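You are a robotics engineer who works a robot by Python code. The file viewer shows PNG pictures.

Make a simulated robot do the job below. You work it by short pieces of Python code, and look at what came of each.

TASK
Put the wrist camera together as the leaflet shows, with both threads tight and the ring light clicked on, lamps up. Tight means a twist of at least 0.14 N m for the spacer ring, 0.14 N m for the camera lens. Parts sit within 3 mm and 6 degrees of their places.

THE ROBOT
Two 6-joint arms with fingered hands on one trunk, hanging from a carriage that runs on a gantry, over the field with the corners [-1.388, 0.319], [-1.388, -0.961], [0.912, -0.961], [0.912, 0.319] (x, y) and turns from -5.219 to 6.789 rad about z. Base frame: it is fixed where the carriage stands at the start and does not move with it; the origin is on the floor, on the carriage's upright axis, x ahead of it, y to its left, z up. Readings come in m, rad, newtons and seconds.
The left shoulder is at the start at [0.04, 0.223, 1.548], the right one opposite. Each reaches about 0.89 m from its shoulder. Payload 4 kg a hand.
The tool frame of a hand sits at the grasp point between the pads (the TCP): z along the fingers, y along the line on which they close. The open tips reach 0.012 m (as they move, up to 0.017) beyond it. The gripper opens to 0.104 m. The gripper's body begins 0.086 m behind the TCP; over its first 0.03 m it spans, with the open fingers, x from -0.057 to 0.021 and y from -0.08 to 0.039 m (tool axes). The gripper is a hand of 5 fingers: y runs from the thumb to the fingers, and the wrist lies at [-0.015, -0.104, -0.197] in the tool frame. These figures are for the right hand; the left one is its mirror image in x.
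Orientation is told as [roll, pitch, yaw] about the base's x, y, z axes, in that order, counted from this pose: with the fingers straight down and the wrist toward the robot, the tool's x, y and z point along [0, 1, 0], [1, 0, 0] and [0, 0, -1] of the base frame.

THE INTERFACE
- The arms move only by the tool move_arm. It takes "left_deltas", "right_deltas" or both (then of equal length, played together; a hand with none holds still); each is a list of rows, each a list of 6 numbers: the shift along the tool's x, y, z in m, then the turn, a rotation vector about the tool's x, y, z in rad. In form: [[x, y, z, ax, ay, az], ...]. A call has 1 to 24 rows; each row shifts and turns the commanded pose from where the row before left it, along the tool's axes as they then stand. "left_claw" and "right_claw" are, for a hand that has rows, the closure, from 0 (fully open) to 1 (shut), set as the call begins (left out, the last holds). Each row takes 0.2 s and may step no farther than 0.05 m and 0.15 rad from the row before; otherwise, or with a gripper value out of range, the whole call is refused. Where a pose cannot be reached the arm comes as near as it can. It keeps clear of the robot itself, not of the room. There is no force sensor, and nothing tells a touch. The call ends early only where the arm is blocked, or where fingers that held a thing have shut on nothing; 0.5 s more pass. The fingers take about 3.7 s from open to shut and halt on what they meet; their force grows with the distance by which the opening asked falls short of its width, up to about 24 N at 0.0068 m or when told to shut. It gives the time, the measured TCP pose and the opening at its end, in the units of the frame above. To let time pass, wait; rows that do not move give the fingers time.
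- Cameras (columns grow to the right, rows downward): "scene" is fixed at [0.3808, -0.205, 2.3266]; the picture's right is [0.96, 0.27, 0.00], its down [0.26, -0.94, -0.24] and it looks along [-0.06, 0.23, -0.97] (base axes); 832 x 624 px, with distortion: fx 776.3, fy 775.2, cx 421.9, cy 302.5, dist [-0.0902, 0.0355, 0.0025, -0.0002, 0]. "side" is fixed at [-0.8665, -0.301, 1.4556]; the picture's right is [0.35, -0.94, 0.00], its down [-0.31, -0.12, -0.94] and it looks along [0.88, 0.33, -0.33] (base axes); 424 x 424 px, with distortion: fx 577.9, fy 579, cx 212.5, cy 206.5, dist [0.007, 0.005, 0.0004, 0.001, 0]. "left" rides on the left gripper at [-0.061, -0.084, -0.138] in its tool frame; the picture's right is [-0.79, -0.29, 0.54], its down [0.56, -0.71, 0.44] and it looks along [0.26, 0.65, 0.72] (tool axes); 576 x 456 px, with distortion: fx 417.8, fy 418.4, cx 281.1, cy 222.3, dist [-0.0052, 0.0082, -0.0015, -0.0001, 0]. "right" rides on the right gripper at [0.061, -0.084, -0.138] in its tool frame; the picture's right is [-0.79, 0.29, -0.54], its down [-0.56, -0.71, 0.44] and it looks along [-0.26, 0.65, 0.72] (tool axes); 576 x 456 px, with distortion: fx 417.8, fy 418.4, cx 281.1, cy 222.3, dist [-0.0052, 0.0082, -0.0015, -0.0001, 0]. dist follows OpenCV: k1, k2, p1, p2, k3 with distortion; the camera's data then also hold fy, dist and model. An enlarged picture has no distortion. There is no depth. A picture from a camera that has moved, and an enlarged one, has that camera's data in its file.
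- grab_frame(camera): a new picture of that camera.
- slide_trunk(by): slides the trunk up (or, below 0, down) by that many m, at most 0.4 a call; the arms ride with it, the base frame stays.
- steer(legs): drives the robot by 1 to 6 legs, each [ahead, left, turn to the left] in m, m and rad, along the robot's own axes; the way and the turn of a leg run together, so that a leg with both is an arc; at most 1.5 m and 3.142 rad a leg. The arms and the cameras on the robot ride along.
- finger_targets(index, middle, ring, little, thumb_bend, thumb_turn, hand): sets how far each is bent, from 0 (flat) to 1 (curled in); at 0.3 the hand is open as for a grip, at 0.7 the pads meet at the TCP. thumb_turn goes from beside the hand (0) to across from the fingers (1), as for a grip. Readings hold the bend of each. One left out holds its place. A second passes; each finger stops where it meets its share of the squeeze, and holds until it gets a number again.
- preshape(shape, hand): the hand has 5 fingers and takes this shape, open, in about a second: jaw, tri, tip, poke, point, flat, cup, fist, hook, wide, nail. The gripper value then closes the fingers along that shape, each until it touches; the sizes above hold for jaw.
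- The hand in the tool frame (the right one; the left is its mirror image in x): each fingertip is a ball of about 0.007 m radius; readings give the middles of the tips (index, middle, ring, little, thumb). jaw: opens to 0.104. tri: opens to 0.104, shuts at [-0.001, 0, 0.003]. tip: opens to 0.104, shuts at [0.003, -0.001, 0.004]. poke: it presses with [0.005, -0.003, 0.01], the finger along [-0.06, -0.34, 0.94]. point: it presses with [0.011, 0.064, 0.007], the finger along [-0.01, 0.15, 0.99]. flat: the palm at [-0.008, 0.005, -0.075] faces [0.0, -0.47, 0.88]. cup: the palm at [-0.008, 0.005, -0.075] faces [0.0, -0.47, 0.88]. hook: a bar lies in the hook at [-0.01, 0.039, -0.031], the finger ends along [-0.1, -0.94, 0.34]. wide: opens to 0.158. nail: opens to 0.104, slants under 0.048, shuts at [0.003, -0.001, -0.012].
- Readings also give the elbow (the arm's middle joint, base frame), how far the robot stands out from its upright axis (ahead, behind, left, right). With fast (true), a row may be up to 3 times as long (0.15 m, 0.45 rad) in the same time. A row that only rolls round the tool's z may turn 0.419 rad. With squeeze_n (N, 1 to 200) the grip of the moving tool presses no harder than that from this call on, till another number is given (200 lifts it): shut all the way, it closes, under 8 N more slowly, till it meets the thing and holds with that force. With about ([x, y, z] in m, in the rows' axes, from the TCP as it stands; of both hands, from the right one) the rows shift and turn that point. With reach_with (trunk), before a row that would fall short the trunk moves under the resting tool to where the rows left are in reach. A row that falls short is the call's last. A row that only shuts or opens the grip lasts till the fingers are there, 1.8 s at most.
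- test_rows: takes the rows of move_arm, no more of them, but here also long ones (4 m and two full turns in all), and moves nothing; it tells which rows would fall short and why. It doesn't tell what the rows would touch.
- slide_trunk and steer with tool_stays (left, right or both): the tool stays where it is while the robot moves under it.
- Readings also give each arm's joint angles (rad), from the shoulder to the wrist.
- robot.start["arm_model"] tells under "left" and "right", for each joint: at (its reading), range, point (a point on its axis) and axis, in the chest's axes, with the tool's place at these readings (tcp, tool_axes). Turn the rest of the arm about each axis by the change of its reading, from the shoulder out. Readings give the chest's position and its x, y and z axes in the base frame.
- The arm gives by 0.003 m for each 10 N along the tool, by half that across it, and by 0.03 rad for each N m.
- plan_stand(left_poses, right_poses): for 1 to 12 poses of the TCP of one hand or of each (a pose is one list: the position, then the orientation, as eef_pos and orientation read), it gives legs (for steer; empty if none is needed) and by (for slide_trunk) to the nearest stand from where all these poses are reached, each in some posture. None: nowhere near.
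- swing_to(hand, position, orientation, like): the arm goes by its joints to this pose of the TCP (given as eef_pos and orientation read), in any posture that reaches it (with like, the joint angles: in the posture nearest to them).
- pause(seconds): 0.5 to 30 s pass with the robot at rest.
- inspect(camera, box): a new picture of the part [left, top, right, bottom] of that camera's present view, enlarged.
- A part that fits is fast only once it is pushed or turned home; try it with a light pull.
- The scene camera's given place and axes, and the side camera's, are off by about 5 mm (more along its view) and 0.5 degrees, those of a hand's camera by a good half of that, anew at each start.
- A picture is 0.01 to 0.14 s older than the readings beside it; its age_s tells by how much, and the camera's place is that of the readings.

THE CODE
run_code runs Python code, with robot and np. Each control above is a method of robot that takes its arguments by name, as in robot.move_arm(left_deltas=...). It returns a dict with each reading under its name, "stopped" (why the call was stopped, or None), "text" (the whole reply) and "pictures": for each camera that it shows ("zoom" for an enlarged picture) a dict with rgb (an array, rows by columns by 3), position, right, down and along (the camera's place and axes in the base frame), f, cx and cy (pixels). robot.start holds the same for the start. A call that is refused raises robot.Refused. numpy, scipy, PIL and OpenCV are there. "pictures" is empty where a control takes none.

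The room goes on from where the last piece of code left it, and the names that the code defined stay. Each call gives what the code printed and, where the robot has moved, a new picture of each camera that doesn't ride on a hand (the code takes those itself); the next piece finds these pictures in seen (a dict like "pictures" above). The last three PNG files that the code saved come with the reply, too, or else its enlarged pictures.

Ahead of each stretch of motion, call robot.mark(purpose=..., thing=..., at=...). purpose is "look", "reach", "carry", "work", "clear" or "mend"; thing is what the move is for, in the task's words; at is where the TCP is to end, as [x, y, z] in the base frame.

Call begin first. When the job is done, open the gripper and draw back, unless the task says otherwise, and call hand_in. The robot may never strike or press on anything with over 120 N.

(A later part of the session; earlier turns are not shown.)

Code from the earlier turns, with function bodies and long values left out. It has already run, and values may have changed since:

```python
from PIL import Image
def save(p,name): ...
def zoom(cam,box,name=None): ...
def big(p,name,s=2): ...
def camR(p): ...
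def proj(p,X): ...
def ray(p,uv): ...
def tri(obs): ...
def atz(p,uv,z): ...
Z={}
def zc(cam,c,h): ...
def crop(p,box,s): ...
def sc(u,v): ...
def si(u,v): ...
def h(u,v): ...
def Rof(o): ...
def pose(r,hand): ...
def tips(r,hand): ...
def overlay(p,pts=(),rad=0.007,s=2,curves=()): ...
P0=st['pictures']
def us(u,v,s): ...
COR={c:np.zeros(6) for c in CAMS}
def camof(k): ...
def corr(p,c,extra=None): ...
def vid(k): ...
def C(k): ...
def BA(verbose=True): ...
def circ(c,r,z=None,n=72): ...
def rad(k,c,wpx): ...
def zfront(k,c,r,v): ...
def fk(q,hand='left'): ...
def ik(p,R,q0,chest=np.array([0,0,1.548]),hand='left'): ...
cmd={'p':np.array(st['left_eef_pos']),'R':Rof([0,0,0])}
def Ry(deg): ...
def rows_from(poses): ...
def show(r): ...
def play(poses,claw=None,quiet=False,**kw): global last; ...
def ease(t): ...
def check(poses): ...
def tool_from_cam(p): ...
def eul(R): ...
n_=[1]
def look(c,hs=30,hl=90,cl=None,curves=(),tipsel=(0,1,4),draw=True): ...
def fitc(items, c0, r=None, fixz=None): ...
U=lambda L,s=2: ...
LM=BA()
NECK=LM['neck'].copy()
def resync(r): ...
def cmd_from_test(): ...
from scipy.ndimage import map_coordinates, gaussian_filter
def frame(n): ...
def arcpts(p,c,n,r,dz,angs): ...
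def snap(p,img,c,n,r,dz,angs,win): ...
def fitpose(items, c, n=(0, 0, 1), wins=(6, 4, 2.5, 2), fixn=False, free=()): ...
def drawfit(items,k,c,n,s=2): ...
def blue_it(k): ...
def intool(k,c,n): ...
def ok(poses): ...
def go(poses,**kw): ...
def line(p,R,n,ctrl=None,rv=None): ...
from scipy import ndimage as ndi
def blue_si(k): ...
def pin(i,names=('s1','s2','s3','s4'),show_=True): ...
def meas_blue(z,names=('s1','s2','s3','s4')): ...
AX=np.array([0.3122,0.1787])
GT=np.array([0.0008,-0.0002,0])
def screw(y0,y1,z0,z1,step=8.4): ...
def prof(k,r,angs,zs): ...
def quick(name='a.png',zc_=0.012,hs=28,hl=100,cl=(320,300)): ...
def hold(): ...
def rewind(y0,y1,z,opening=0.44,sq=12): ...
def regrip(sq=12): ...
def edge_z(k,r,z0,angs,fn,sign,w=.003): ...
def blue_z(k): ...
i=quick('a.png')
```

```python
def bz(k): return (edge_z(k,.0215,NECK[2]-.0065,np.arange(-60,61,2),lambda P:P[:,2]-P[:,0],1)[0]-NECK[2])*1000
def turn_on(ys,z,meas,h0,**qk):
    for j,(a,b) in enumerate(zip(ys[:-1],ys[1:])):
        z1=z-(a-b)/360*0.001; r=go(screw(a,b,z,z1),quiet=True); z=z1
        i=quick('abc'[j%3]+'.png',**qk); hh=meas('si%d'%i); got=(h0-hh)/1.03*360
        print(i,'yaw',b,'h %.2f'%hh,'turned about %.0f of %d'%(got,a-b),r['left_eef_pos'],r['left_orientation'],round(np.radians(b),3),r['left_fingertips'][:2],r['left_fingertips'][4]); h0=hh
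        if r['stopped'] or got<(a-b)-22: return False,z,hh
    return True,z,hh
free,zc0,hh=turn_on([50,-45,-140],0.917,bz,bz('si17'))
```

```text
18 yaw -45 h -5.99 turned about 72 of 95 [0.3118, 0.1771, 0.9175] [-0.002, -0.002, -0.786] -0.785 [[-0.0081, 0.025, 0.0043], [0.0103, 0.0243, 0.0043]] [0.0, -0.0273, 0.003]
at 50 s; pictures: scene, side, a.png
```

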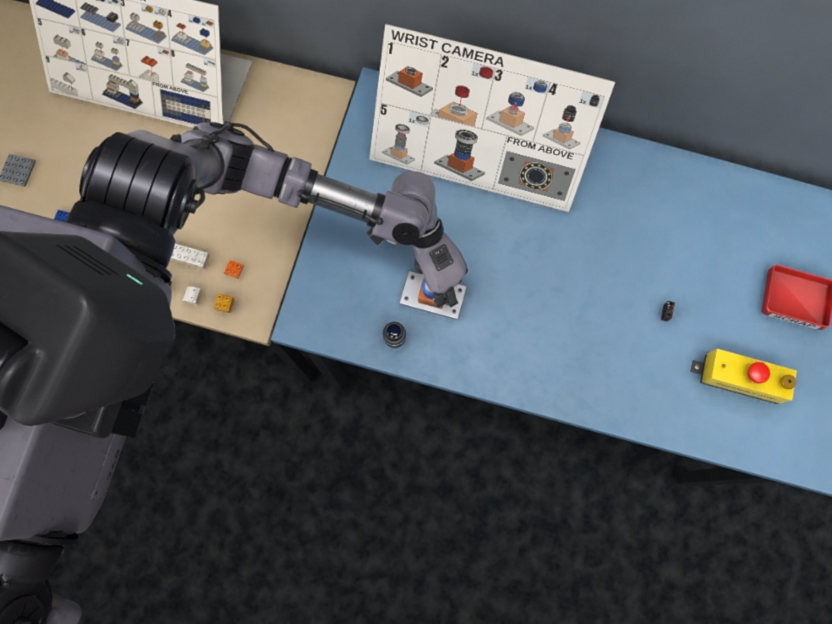

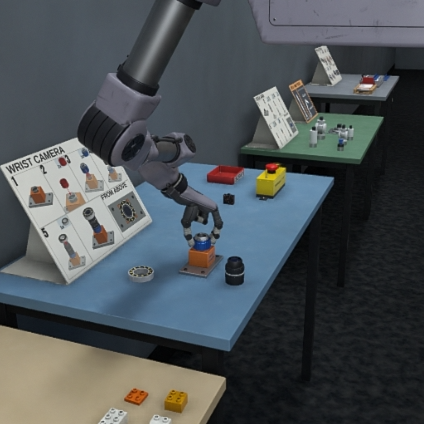

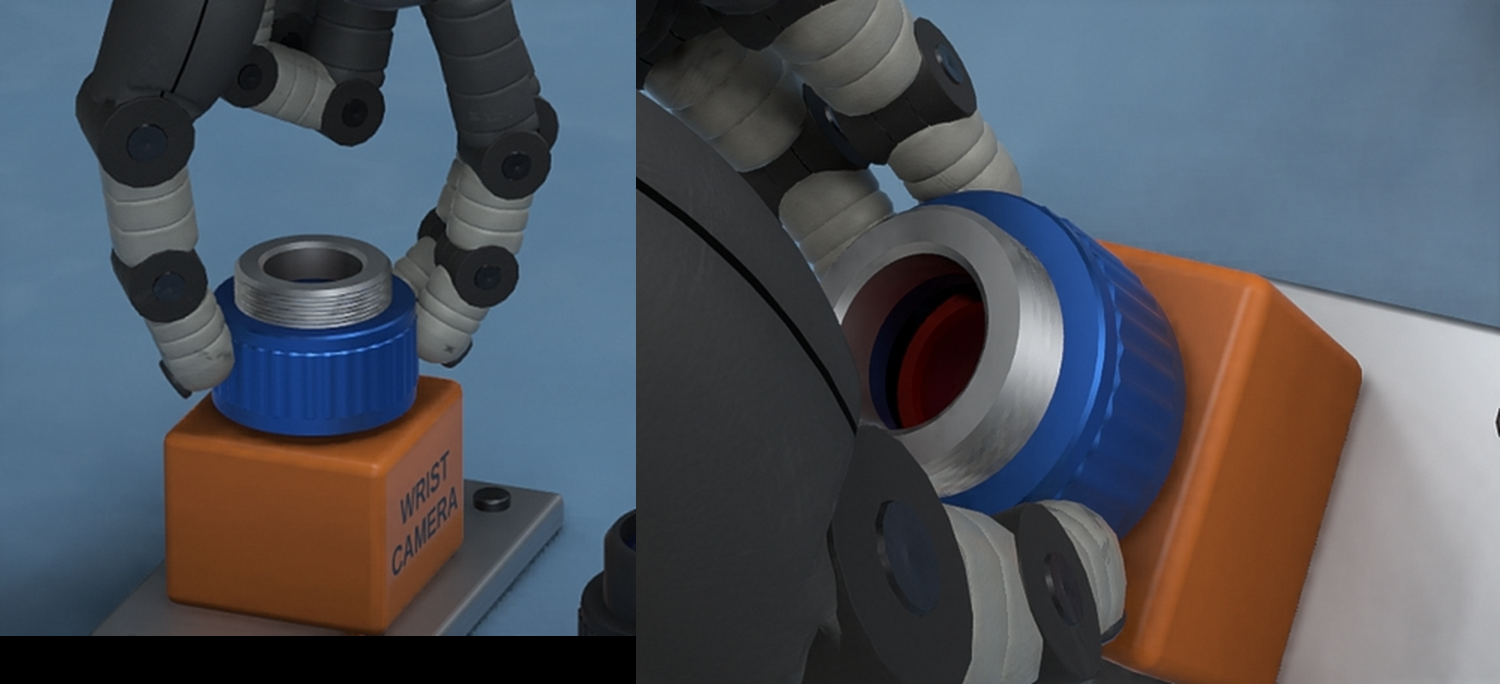

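```python
def turn_on(ys,z,meas,h0,**qk):
    for j,(a,b) in enumerate(zip(ys[:-1],ys[1:])):
        z1=z-(a-b)/360*0.001; r=go(screw(a,b,z,z1),quiet=True); z=z1
        i=quick('abc'[j%3]+'.png',**qk); hh=meas('si%d'%i); got=(h0-hh)*360
        print(i,'yaw',b,'h %.2f'%hh,'turned about %.0f of %d'%(got,a-b),r['left_eef_pos'],r['left_orientation'],round(np.radians(b),3),r['left_fingertips'][:2],r['left_fingertips'][4]); h0=hh
        if r['stopped'] or got<(a-b)-35: return False,z,hh
    return True,z,hh
free,zc0,hh=turn_on([-45,-145],zc0,bz,hh)
```

```text
19 yaw -145 h -6.29 turned about 106 of 100 [0.3108, 0.1788, 0.918] [0.008, -0.004, -2.532] -2.531 [[-0.0081, 0.025, 0.0043], [0.0103, 0.0243, 0.0043]] [0.0, -0.0273, 0.003]
at 53 s; pictures: scene, side, a.png
```

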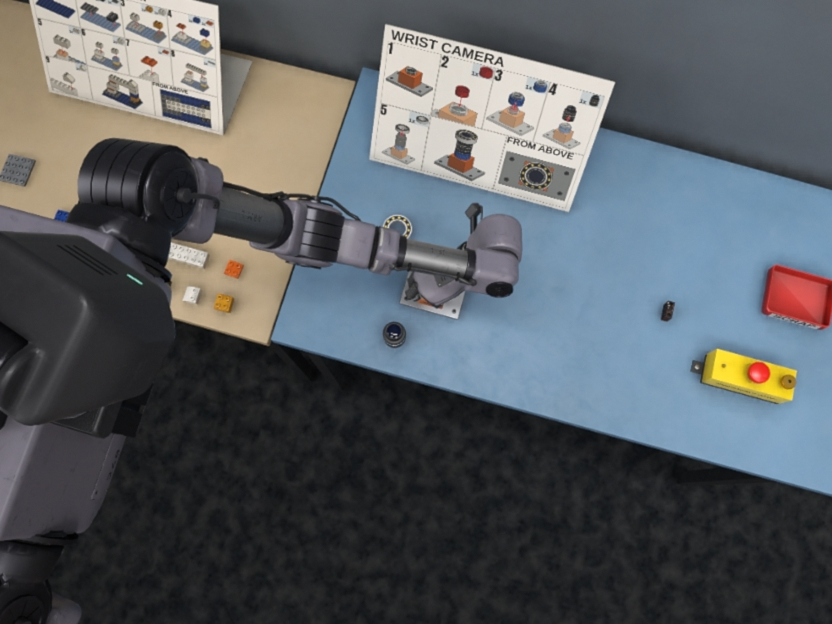

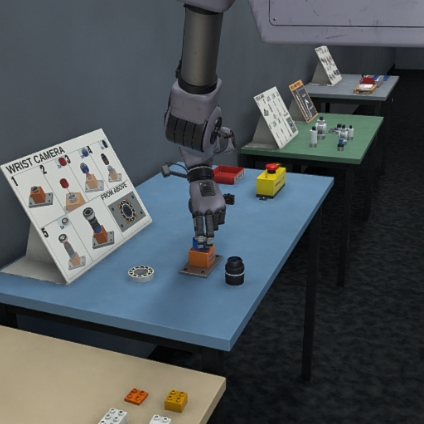

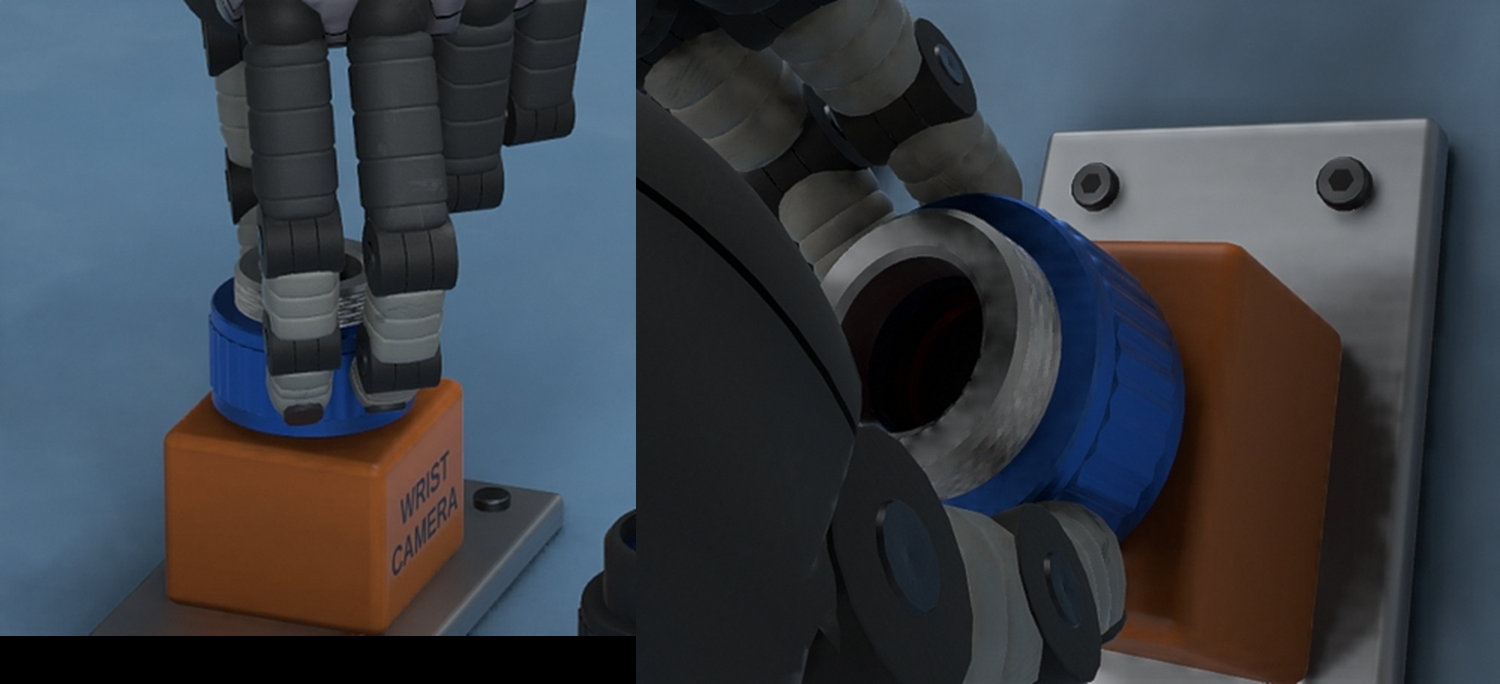

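```python
rewind(-145,155,0.9165); regrip()
free,zc0,hh=turn_on([155,55,-45,-145],0.9165,bz,hh)
```

```text
t 59.0 stopped None pos [0.3118, 0.1807, 0.918] ori [-0.001, 0.0, 2.711] w 0.0578 
 bend [0.48, 0.47, 0.95, 0.96, 0.48, 1.0] tips [[-0.0087, 0.0359, 0.0038], [0.0096, 0.0365, 0.0042], [0.0254, -0.0063, -0.0545], [0.042, -0.0098, -0.0624], [0.0002, -0.0373, 0.0028]] 
 q [0.213, 0.063, 0.0, 1.056, -0.223, -1.854, 2.677] chest [-0.0301, -0.1953, 1.5487] cmd [0.3124 0.1795 0.9165] [0.    0.    2.705]
t 60.7 stopped None pos [0.3119, 0.1803, 0.918] ori [0.002, -0.004, 2.706] w 0.0346 
 bend [0.57, 0.57, 0.98, 0.99, 0.56, 1.0] tips [[-0.0082, 0.0247, 0.0034], [0.0107, 0.0235, 0.0041], [0.0266, -0.0071, -0.0602], [0.0419, -0.0103, -0.066], [0.0002, -0.0273, 0.0036]] 
 q [0.216, 0.063, 0.0, 1.052, -0.223, -1.854, 2.674] chest [-0.0304, -0.1952, 1.5487] cmd [0.3124 0.1795 0.9165] [0.    0.    2.705]
20 yaw 55 h -6.57 turned about 102 of 100 [0.3124, 0.1774, 0.9179] [0.007, -0.001, 0.959] 0.96 [[-0.0082, 0.0247, 0.0034], [0.0107, 0.0235, 0.0049]] [0.0004, -0.0259, 0.0028]
21 yaw -45 h -6.82 turned about 91 of 100 [0.3123, 0.1785, 0.9183] [0.002, -0.003, -0.782] -0.785 [[-0.0082, 0.0247, 0.0034], [0.0101, 0.0237, 0.0041]] [-0.0008, -0.0265, 0.0033]
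22 yaw -145 h -7.11 turned about 102 of 100 [0.3105, 0.1785, 0.9182] [0.007, -0.003, -2.527] -2.531 [[-0.0082, 0.0247, 0.0034], [0.0101, 0.0237, 0.0041]] [0.0002, -0.0267, 0.0025]
at 69 s; pictures: scene, side, a.png, b.png, c.png
```

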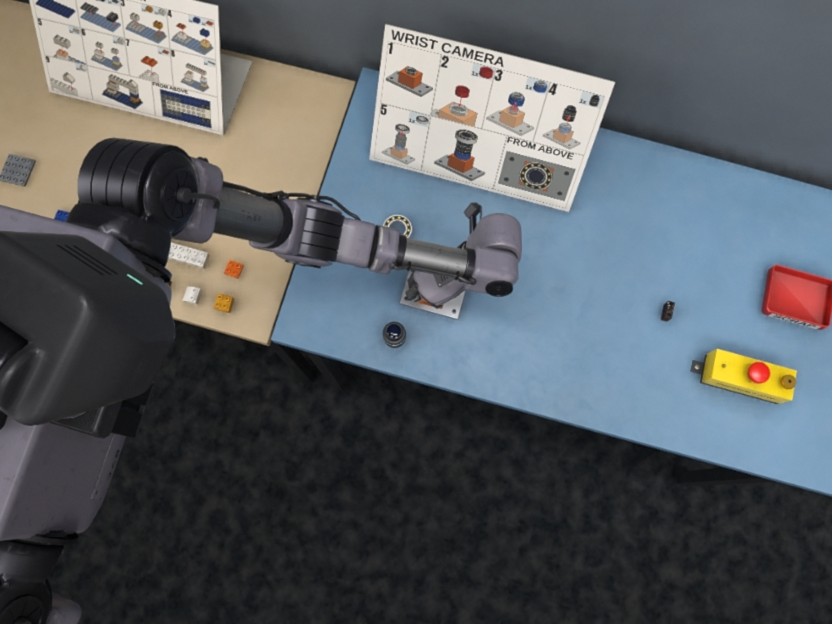

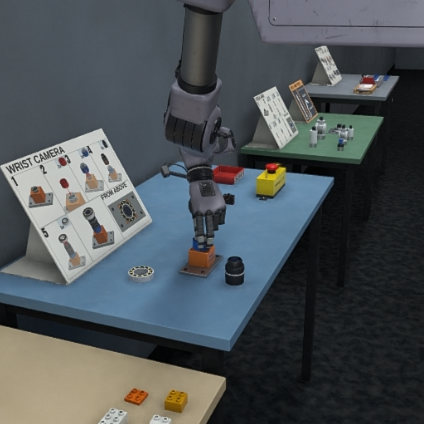

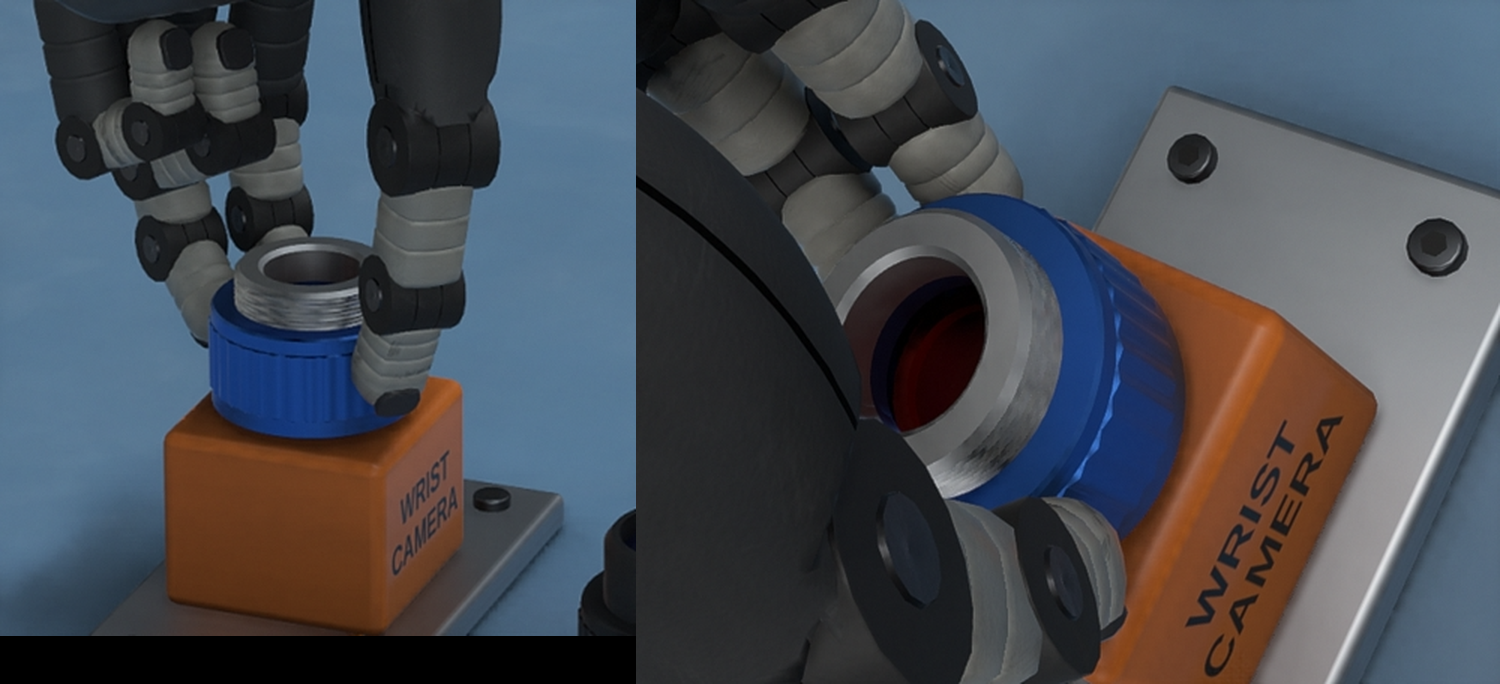

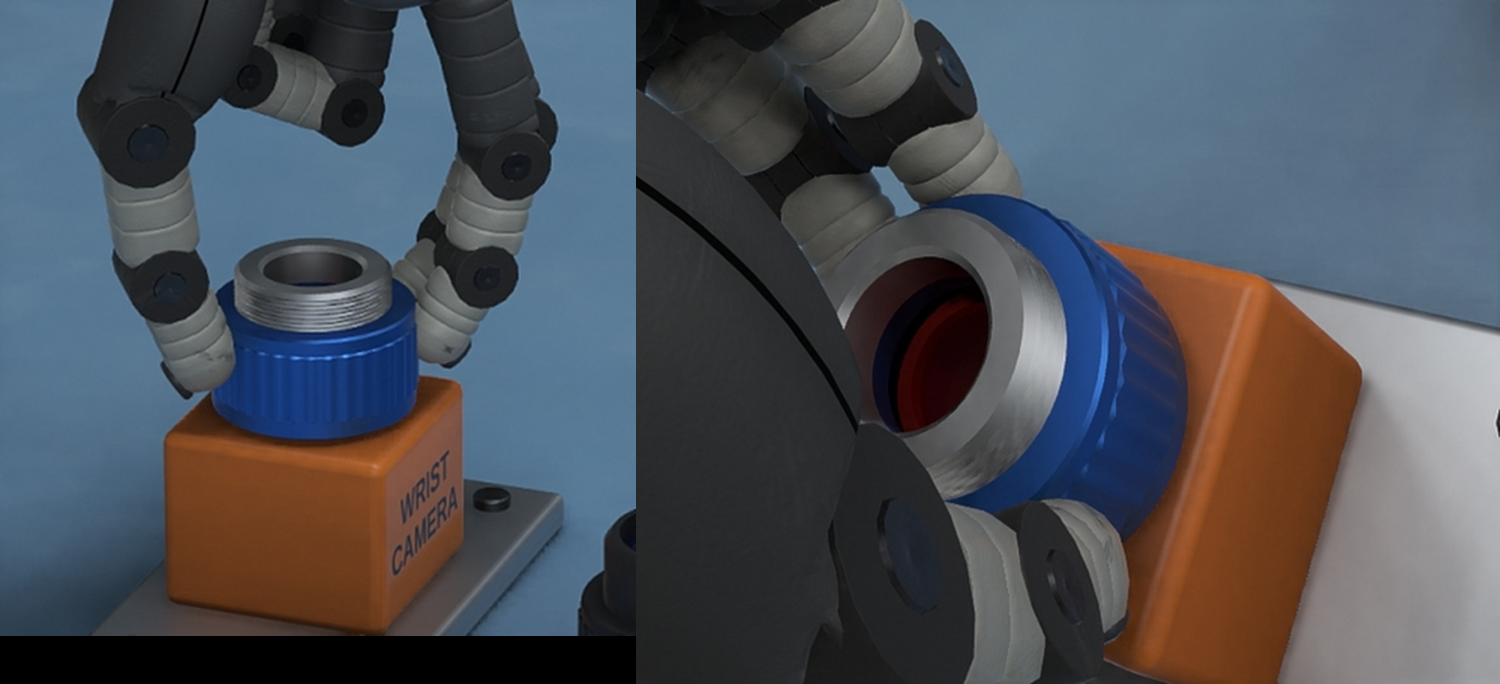

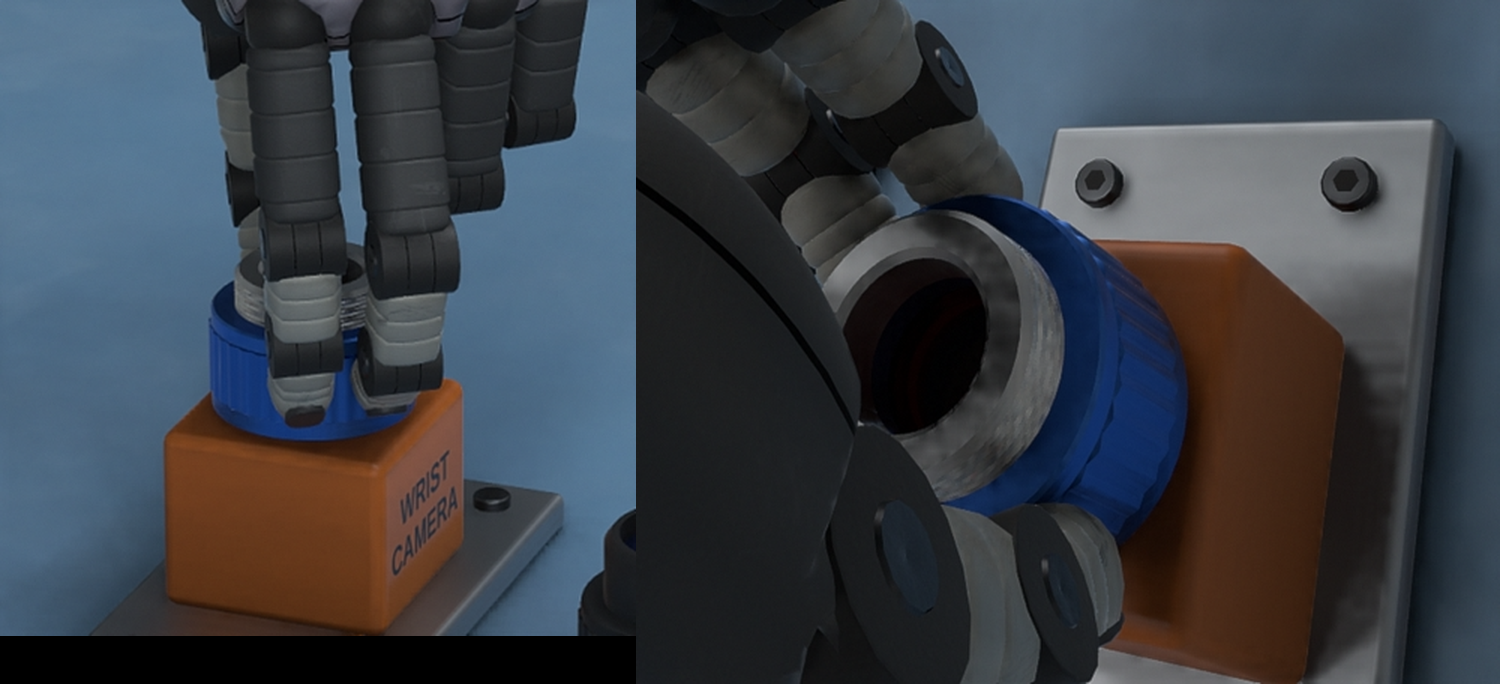

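```python
rewind(-145,155,0.9155); regrip()
free,zc0,hh=turn_on([155,-35,-95],0.9155,bz,hh)
```

```text
t 75.7 stopped None pos [0.3127, 0.1801, 0.9174] ori [0.001, -0.002, 2.708] w 0.0581 
 bend [0.48, 0.48, 0.95, 0.96, 0.47, 1.0] tips [[-0.0083, 0.0365, 0.0036], [0.0099, 0.0364, 0.0037], [0.0259, -0.0074, -0.0549], [0.0419, -0.0096, -0.0619], [0.0, -0.0385, 0.0026]] 
 q [0.216, 0.063, 0.0, 1.049, -0.223, -1.85, 2.676] chest [-0.0303, -0.1954, 1.5487] cmd [0.3124 0.1795 0.9155] [0.    0.    2.705]
t 77.4 stopped None pos [0.3131, 0.1803, 0.9177] ori [0.0, -0.002, 2.71] w 0.0353 
 bend [0.57, 0.56, 0.98, 0.99, 0.56, 1.0] tips [[-0.0073, 0.0246, 0.004], [0.0103, 0.0247, 0.0038], [0.0261, -0.0066, -0.0596], [0.0427, -0.0099, -0.066], [0.0, -0.0258, 0.0037]] 
 q [0.218, 0.063, 0.0, 1.049, -0.223, -1.85, 2.676] chest [-0.0304, -0.1952, 1.5487] cmd [0.3124 0.1795 0.9155] [0.    0.    2.705]
23 yaw -35 h -7.64 turned about 192 of 190 [0.3103, 0.178, 0.917] [0.002, -0.002, -0.607] -0.611 [[-0.0076, 0.0242, 0.0044], [0.01, 0.0243, 0.0036]] [-0.0003, -0.0274, 0.0031]
24 yaw -95 h -7.73 turned about 33 of 60 [0.309, 0.1794, 0.9182] [0.0, -0.004, -1.649] -1.658 [[-0.0083, 0.0233, 0.0041], [0.01, 0.0243, 0.0036]] [-0.0025, -0.0261, 0.0028]
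at 84 s; pictures: scene, side, a.png, b.png
```

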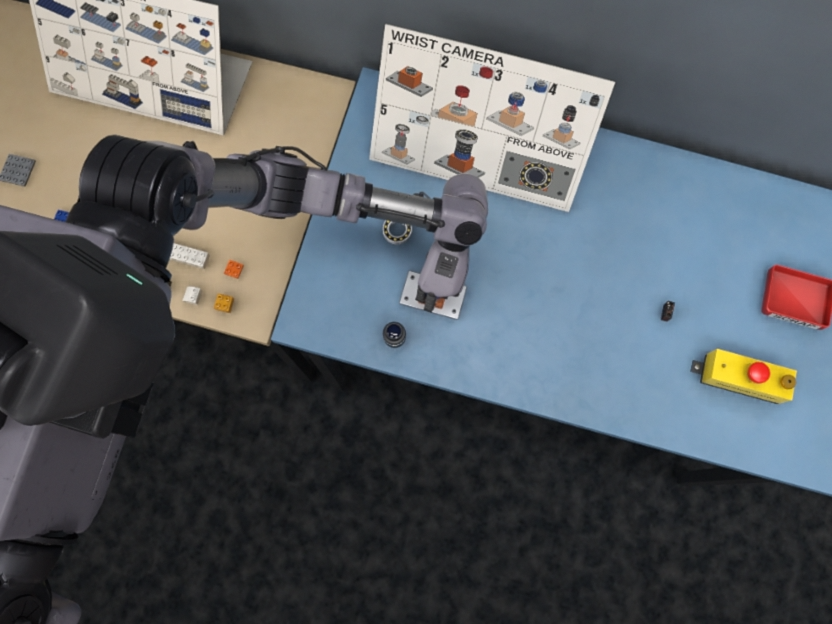

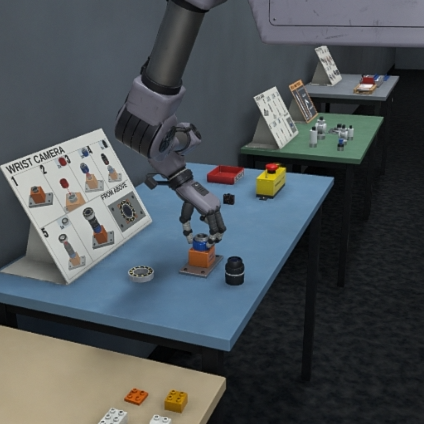

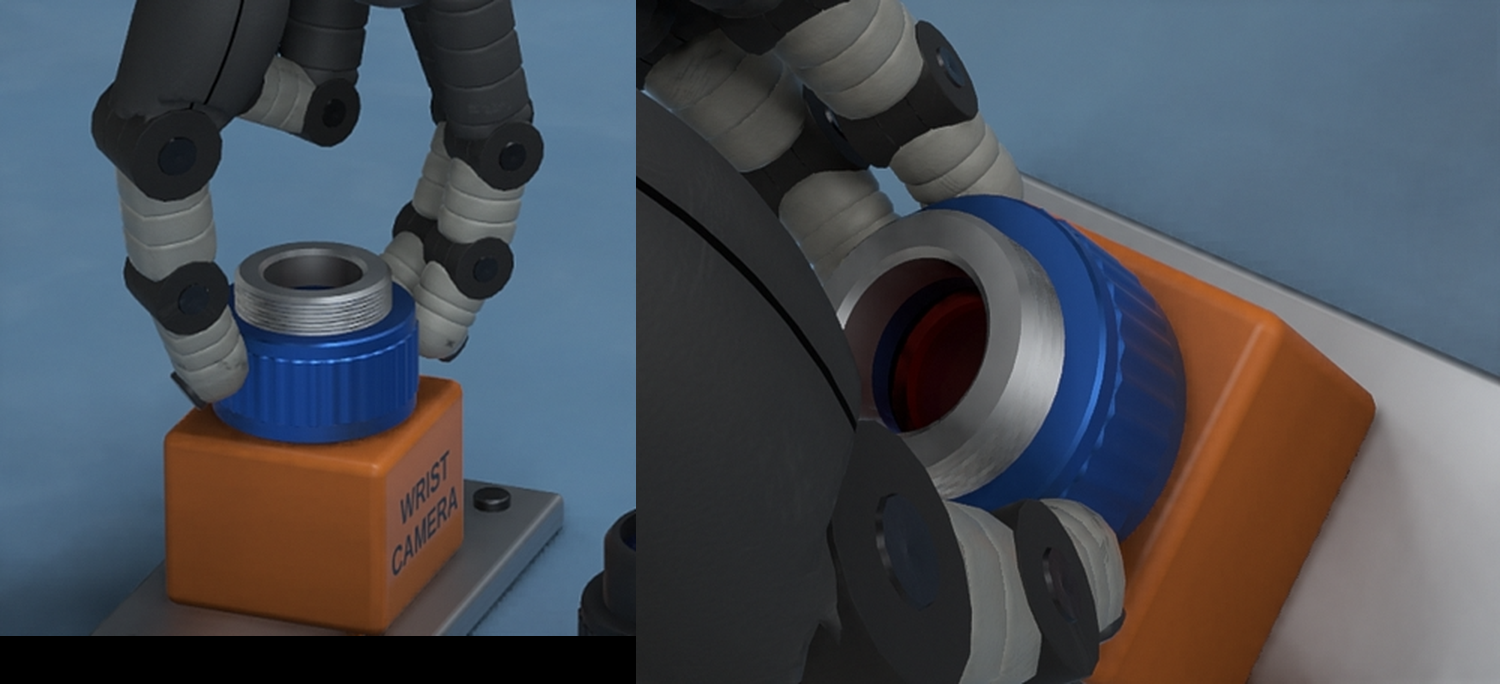

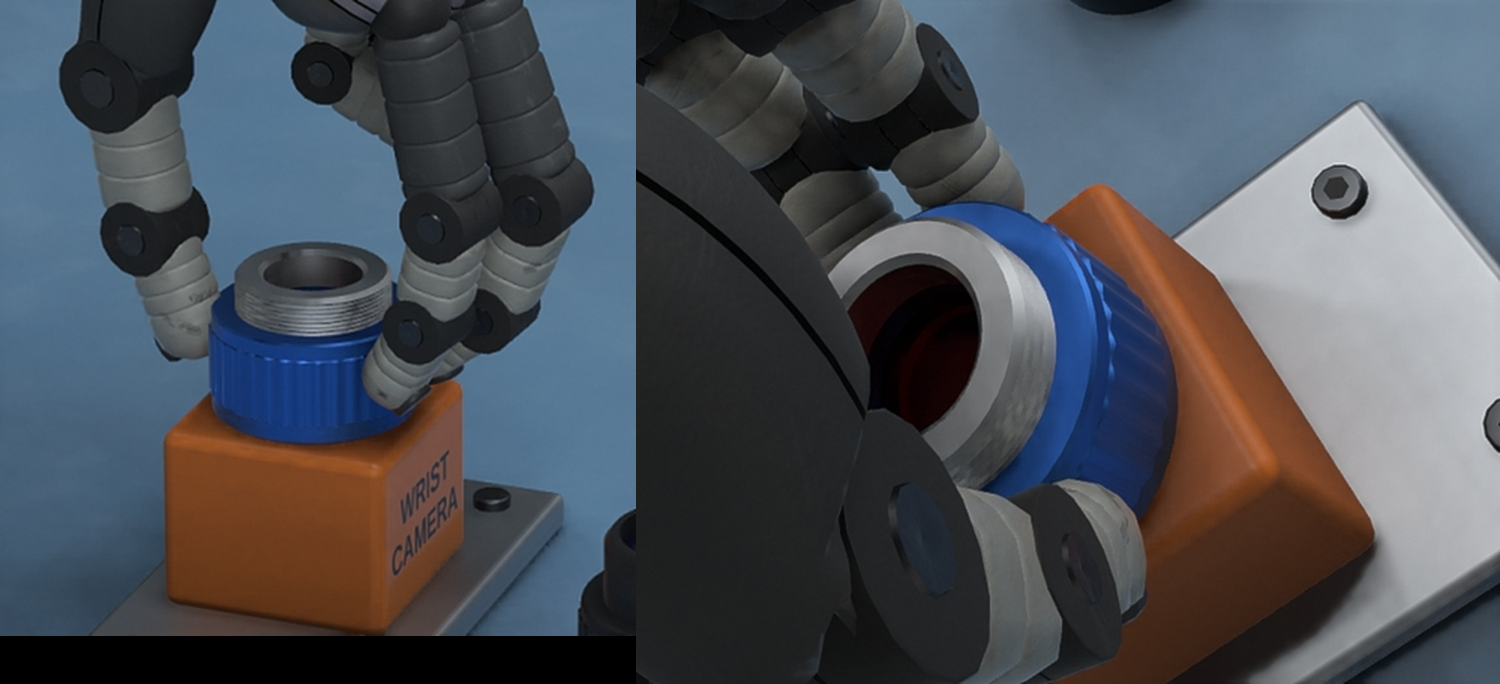

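```python
def ribs(k,r,z0,z1):
    p=C(k); angs=np.arange(-75,75,.125); rows=[]
    for z in np.arange(z1,z0,-.00005):
        Q=proj(p,arcpts(p,np.r_[NECK[:2],z],np.array([0,0,1.]),r,0,angs)); rows.append(np.stack([map_coordinates(p['rgb'][...,j].astype(float),[Q[:,1],Q[:,0]],order=1) for j in range(3)],1))
    return np.array(rows)
r=go(screw(-95,-110,zc0,zc0,step=3),claw=1.0,squeeze_n=20)
i=quick('a.png'); print(i,bz('si%d'%i))
Image.fromarray(np.clip(np.vstack([ribs('si%d'%j,.022,.904,.920) for j in (24,i)])*1.6,0,255).astype(np.uint8)).save('b.png')
```

```text
t 85.8 stopped None pos [0.3125, 0.179, 0.9163] ori [0.004, -0.003, -1.894] w 0.0333 
 bend [0.56, 0.57, 1.0, 1.0, 0.57, 1.0] tips [[-0.0079, 0.025, 0.0044], [0.01, 0.0243, 0.0036], [0.0275, -0.0044, -0.0649], [0.0433, -0.0069, -0.0708], [-0.0011, -0.0263, 0.0025]] 
 q [0.141, 0.408, 0.0, 1.185, 0.984, -1.674, -2.084] chest [-0.03, -0.1954, 1.5487] cmd [0.3114 0.1788 0.9148] [ 0.    0.   -1.92]
25 -7.7249180327851885
at 86 s; pictures: scene, side, a.png, b.png
```

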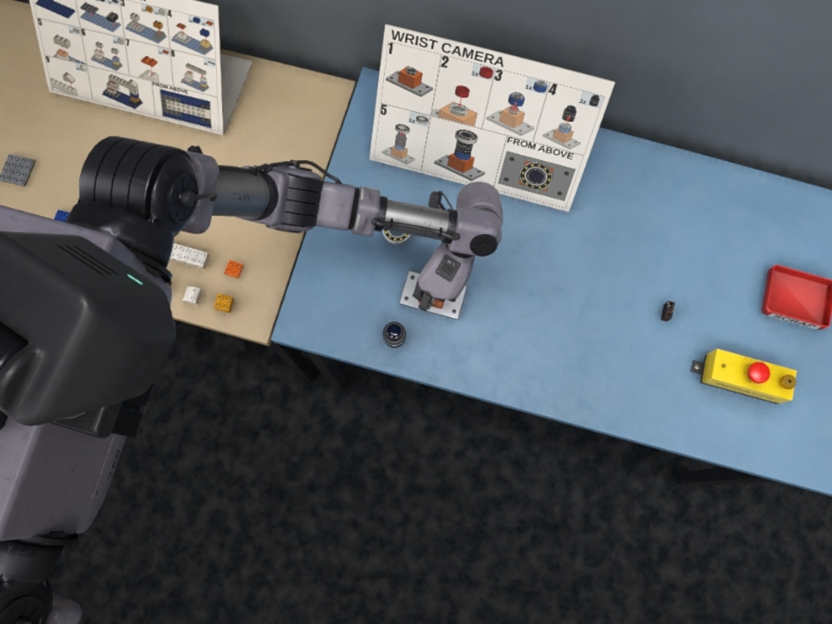

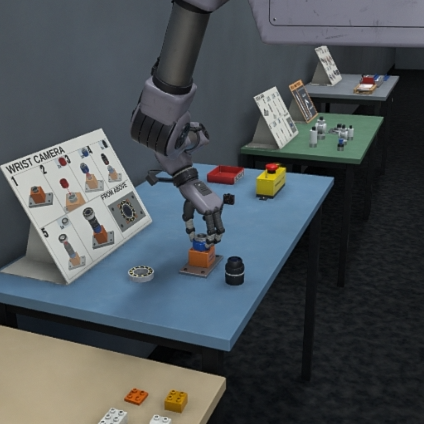

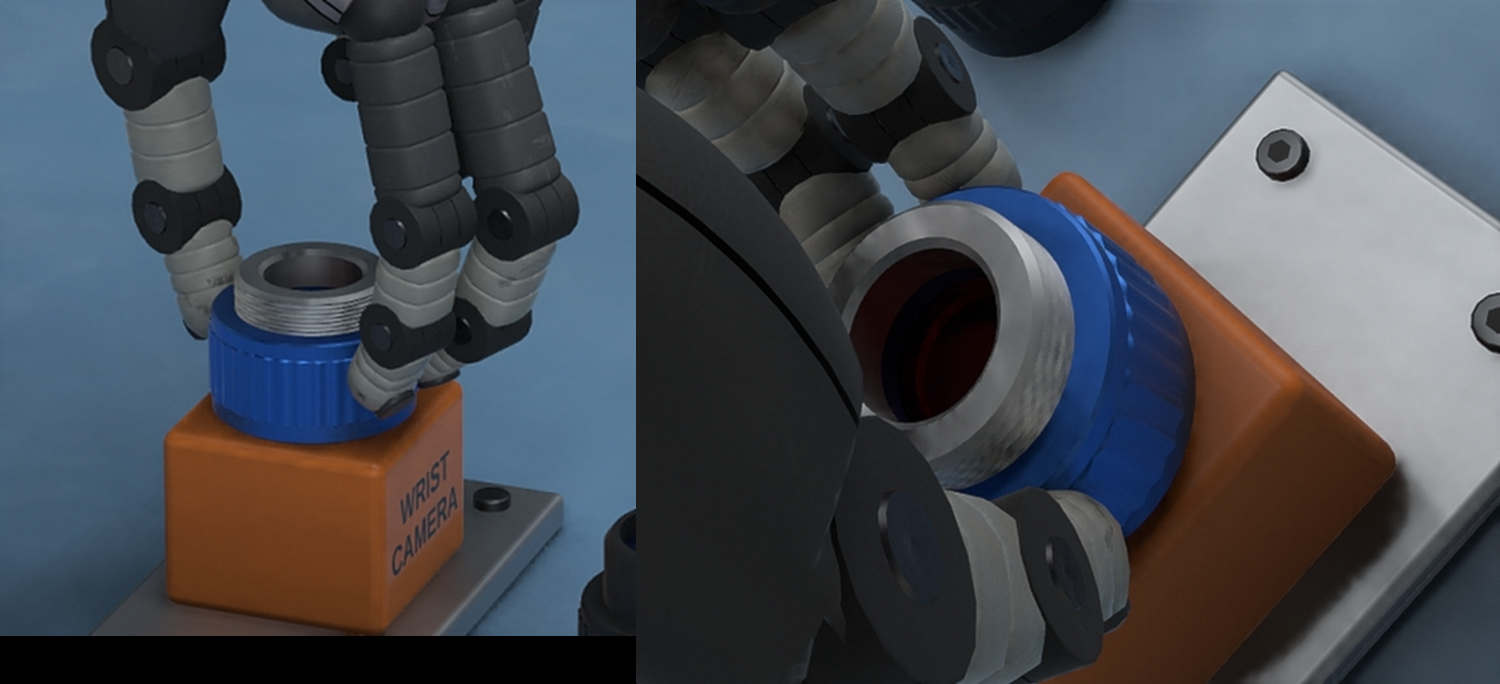

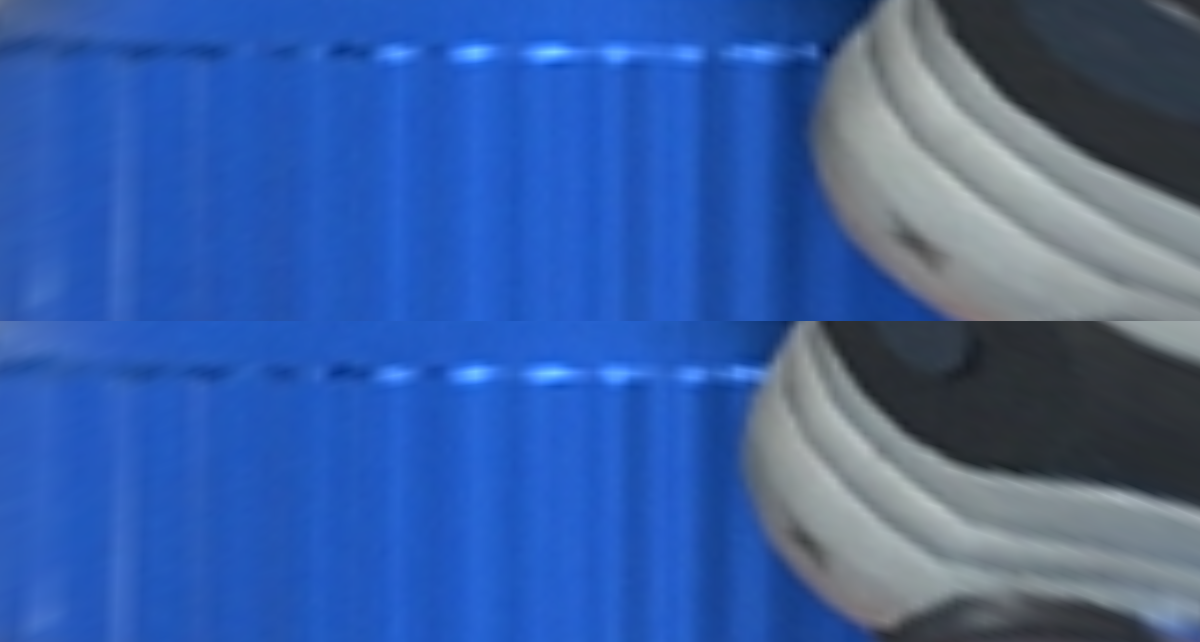

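```python
def clear_min(poses,cyls,ty=0.037,extra=()):
    best=9; prev=(cmd['p'],cmd['R'])
    pts=[(np.array(t),.009) for t in ([-.009,ty,.004],[.01,ty,.004],[0,-ty,.003])]+list(extra)
    for p,R in poses:
        for t,rr in pts:
            X=p+R@t
            for (cx,cy),r_,zt in cyls:
                d=np.hypot(max(np.hypot(X[0]-cx,X[1]-cy)-r_,0),max(X[2]-zt,0))-rr; best=min(best,d)
    return best
robot.mark(purpose='clear',thing='spacer ring',at=[0.312,0.179,0.95])
play(hold(),claw=0.42)
Rg=Ry(10); g=np.array([LM['lens'][0]+.0008,LM['lens'][1]-.0003,0.8855])-Rg@GT
path=line(g+[0,0,0.04],Rg,18,ctrl=[cmd['p']+[0,0,0.06],cmd['p']+[0,0,0.06],g+[0,0,0.09]])
cl=clear_min(path,[(AX,.0222,.9205),(AX,.0165,.9285),(LM['lens'][:2],.017,.906),(LM['lens'][:2],.022,.892)]); print('clear',cl); assert cl>.004
robot.mark(purpose='reach',thing='camera lens',at=g.round(4).tolist())
r=go(path)
iL=look(LM['lens']-[0,0,.015],hs=35,hl=110,curves=[circ(LM['lens'],.0155)])
```

```text
t 87.5 stopped None pos [0.3114, 0.1793, 0.9175] ori [0.004, -0.004, -1.911] w 0.0613 
 bend [0.47, 0.47, 0.95, 0.96, 0.46, 0.99] tips [[-0.01, 0.0374, 0.0036], [0.01, 0.0374, 0.0035], [0.0253, -0.0065, -0.056], [0.0422, -0.0102, -0.0622], [-0.0008, -0.0392, 0.0032]] 
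 q [0.145, 0.405, 0.0, 1.183, 0.976, -1.686, -2.096] chest [-0.0302, -0.1953, 1.5487] cmd [0.3114 0.1788 0.9148] [ 0.    0.   -1.92]
clear 0.005649004745779026
t 91.6 stopped None pos [0.2635, 0.0771, 0.9294] ori [0.0, 0.0, 0.18] w 0.0612 
 bend [0.47, 0.47, 0.95, 0.96, 0.46, 0.99] tips [[-0.01, 0.0374, 0.0036], [0.01, 0.0374, 0.0035], [0.0253, -0.0065, -0.056], [0.0422, -0.0092, -0.062], [-0.0002, -0.0378, 0.0033]] 
 q [-0.508, -0.059, 0.0, 1.792, -0.218, -0.648, 0.262] chest [-0.0302, -0.1954, 1.5487] cmd [0.2631 0.078  0.9255] [0.    0.    0.175]
look 26
at 92 s; pictures: scene, side, a.png, b.png, c.png
```

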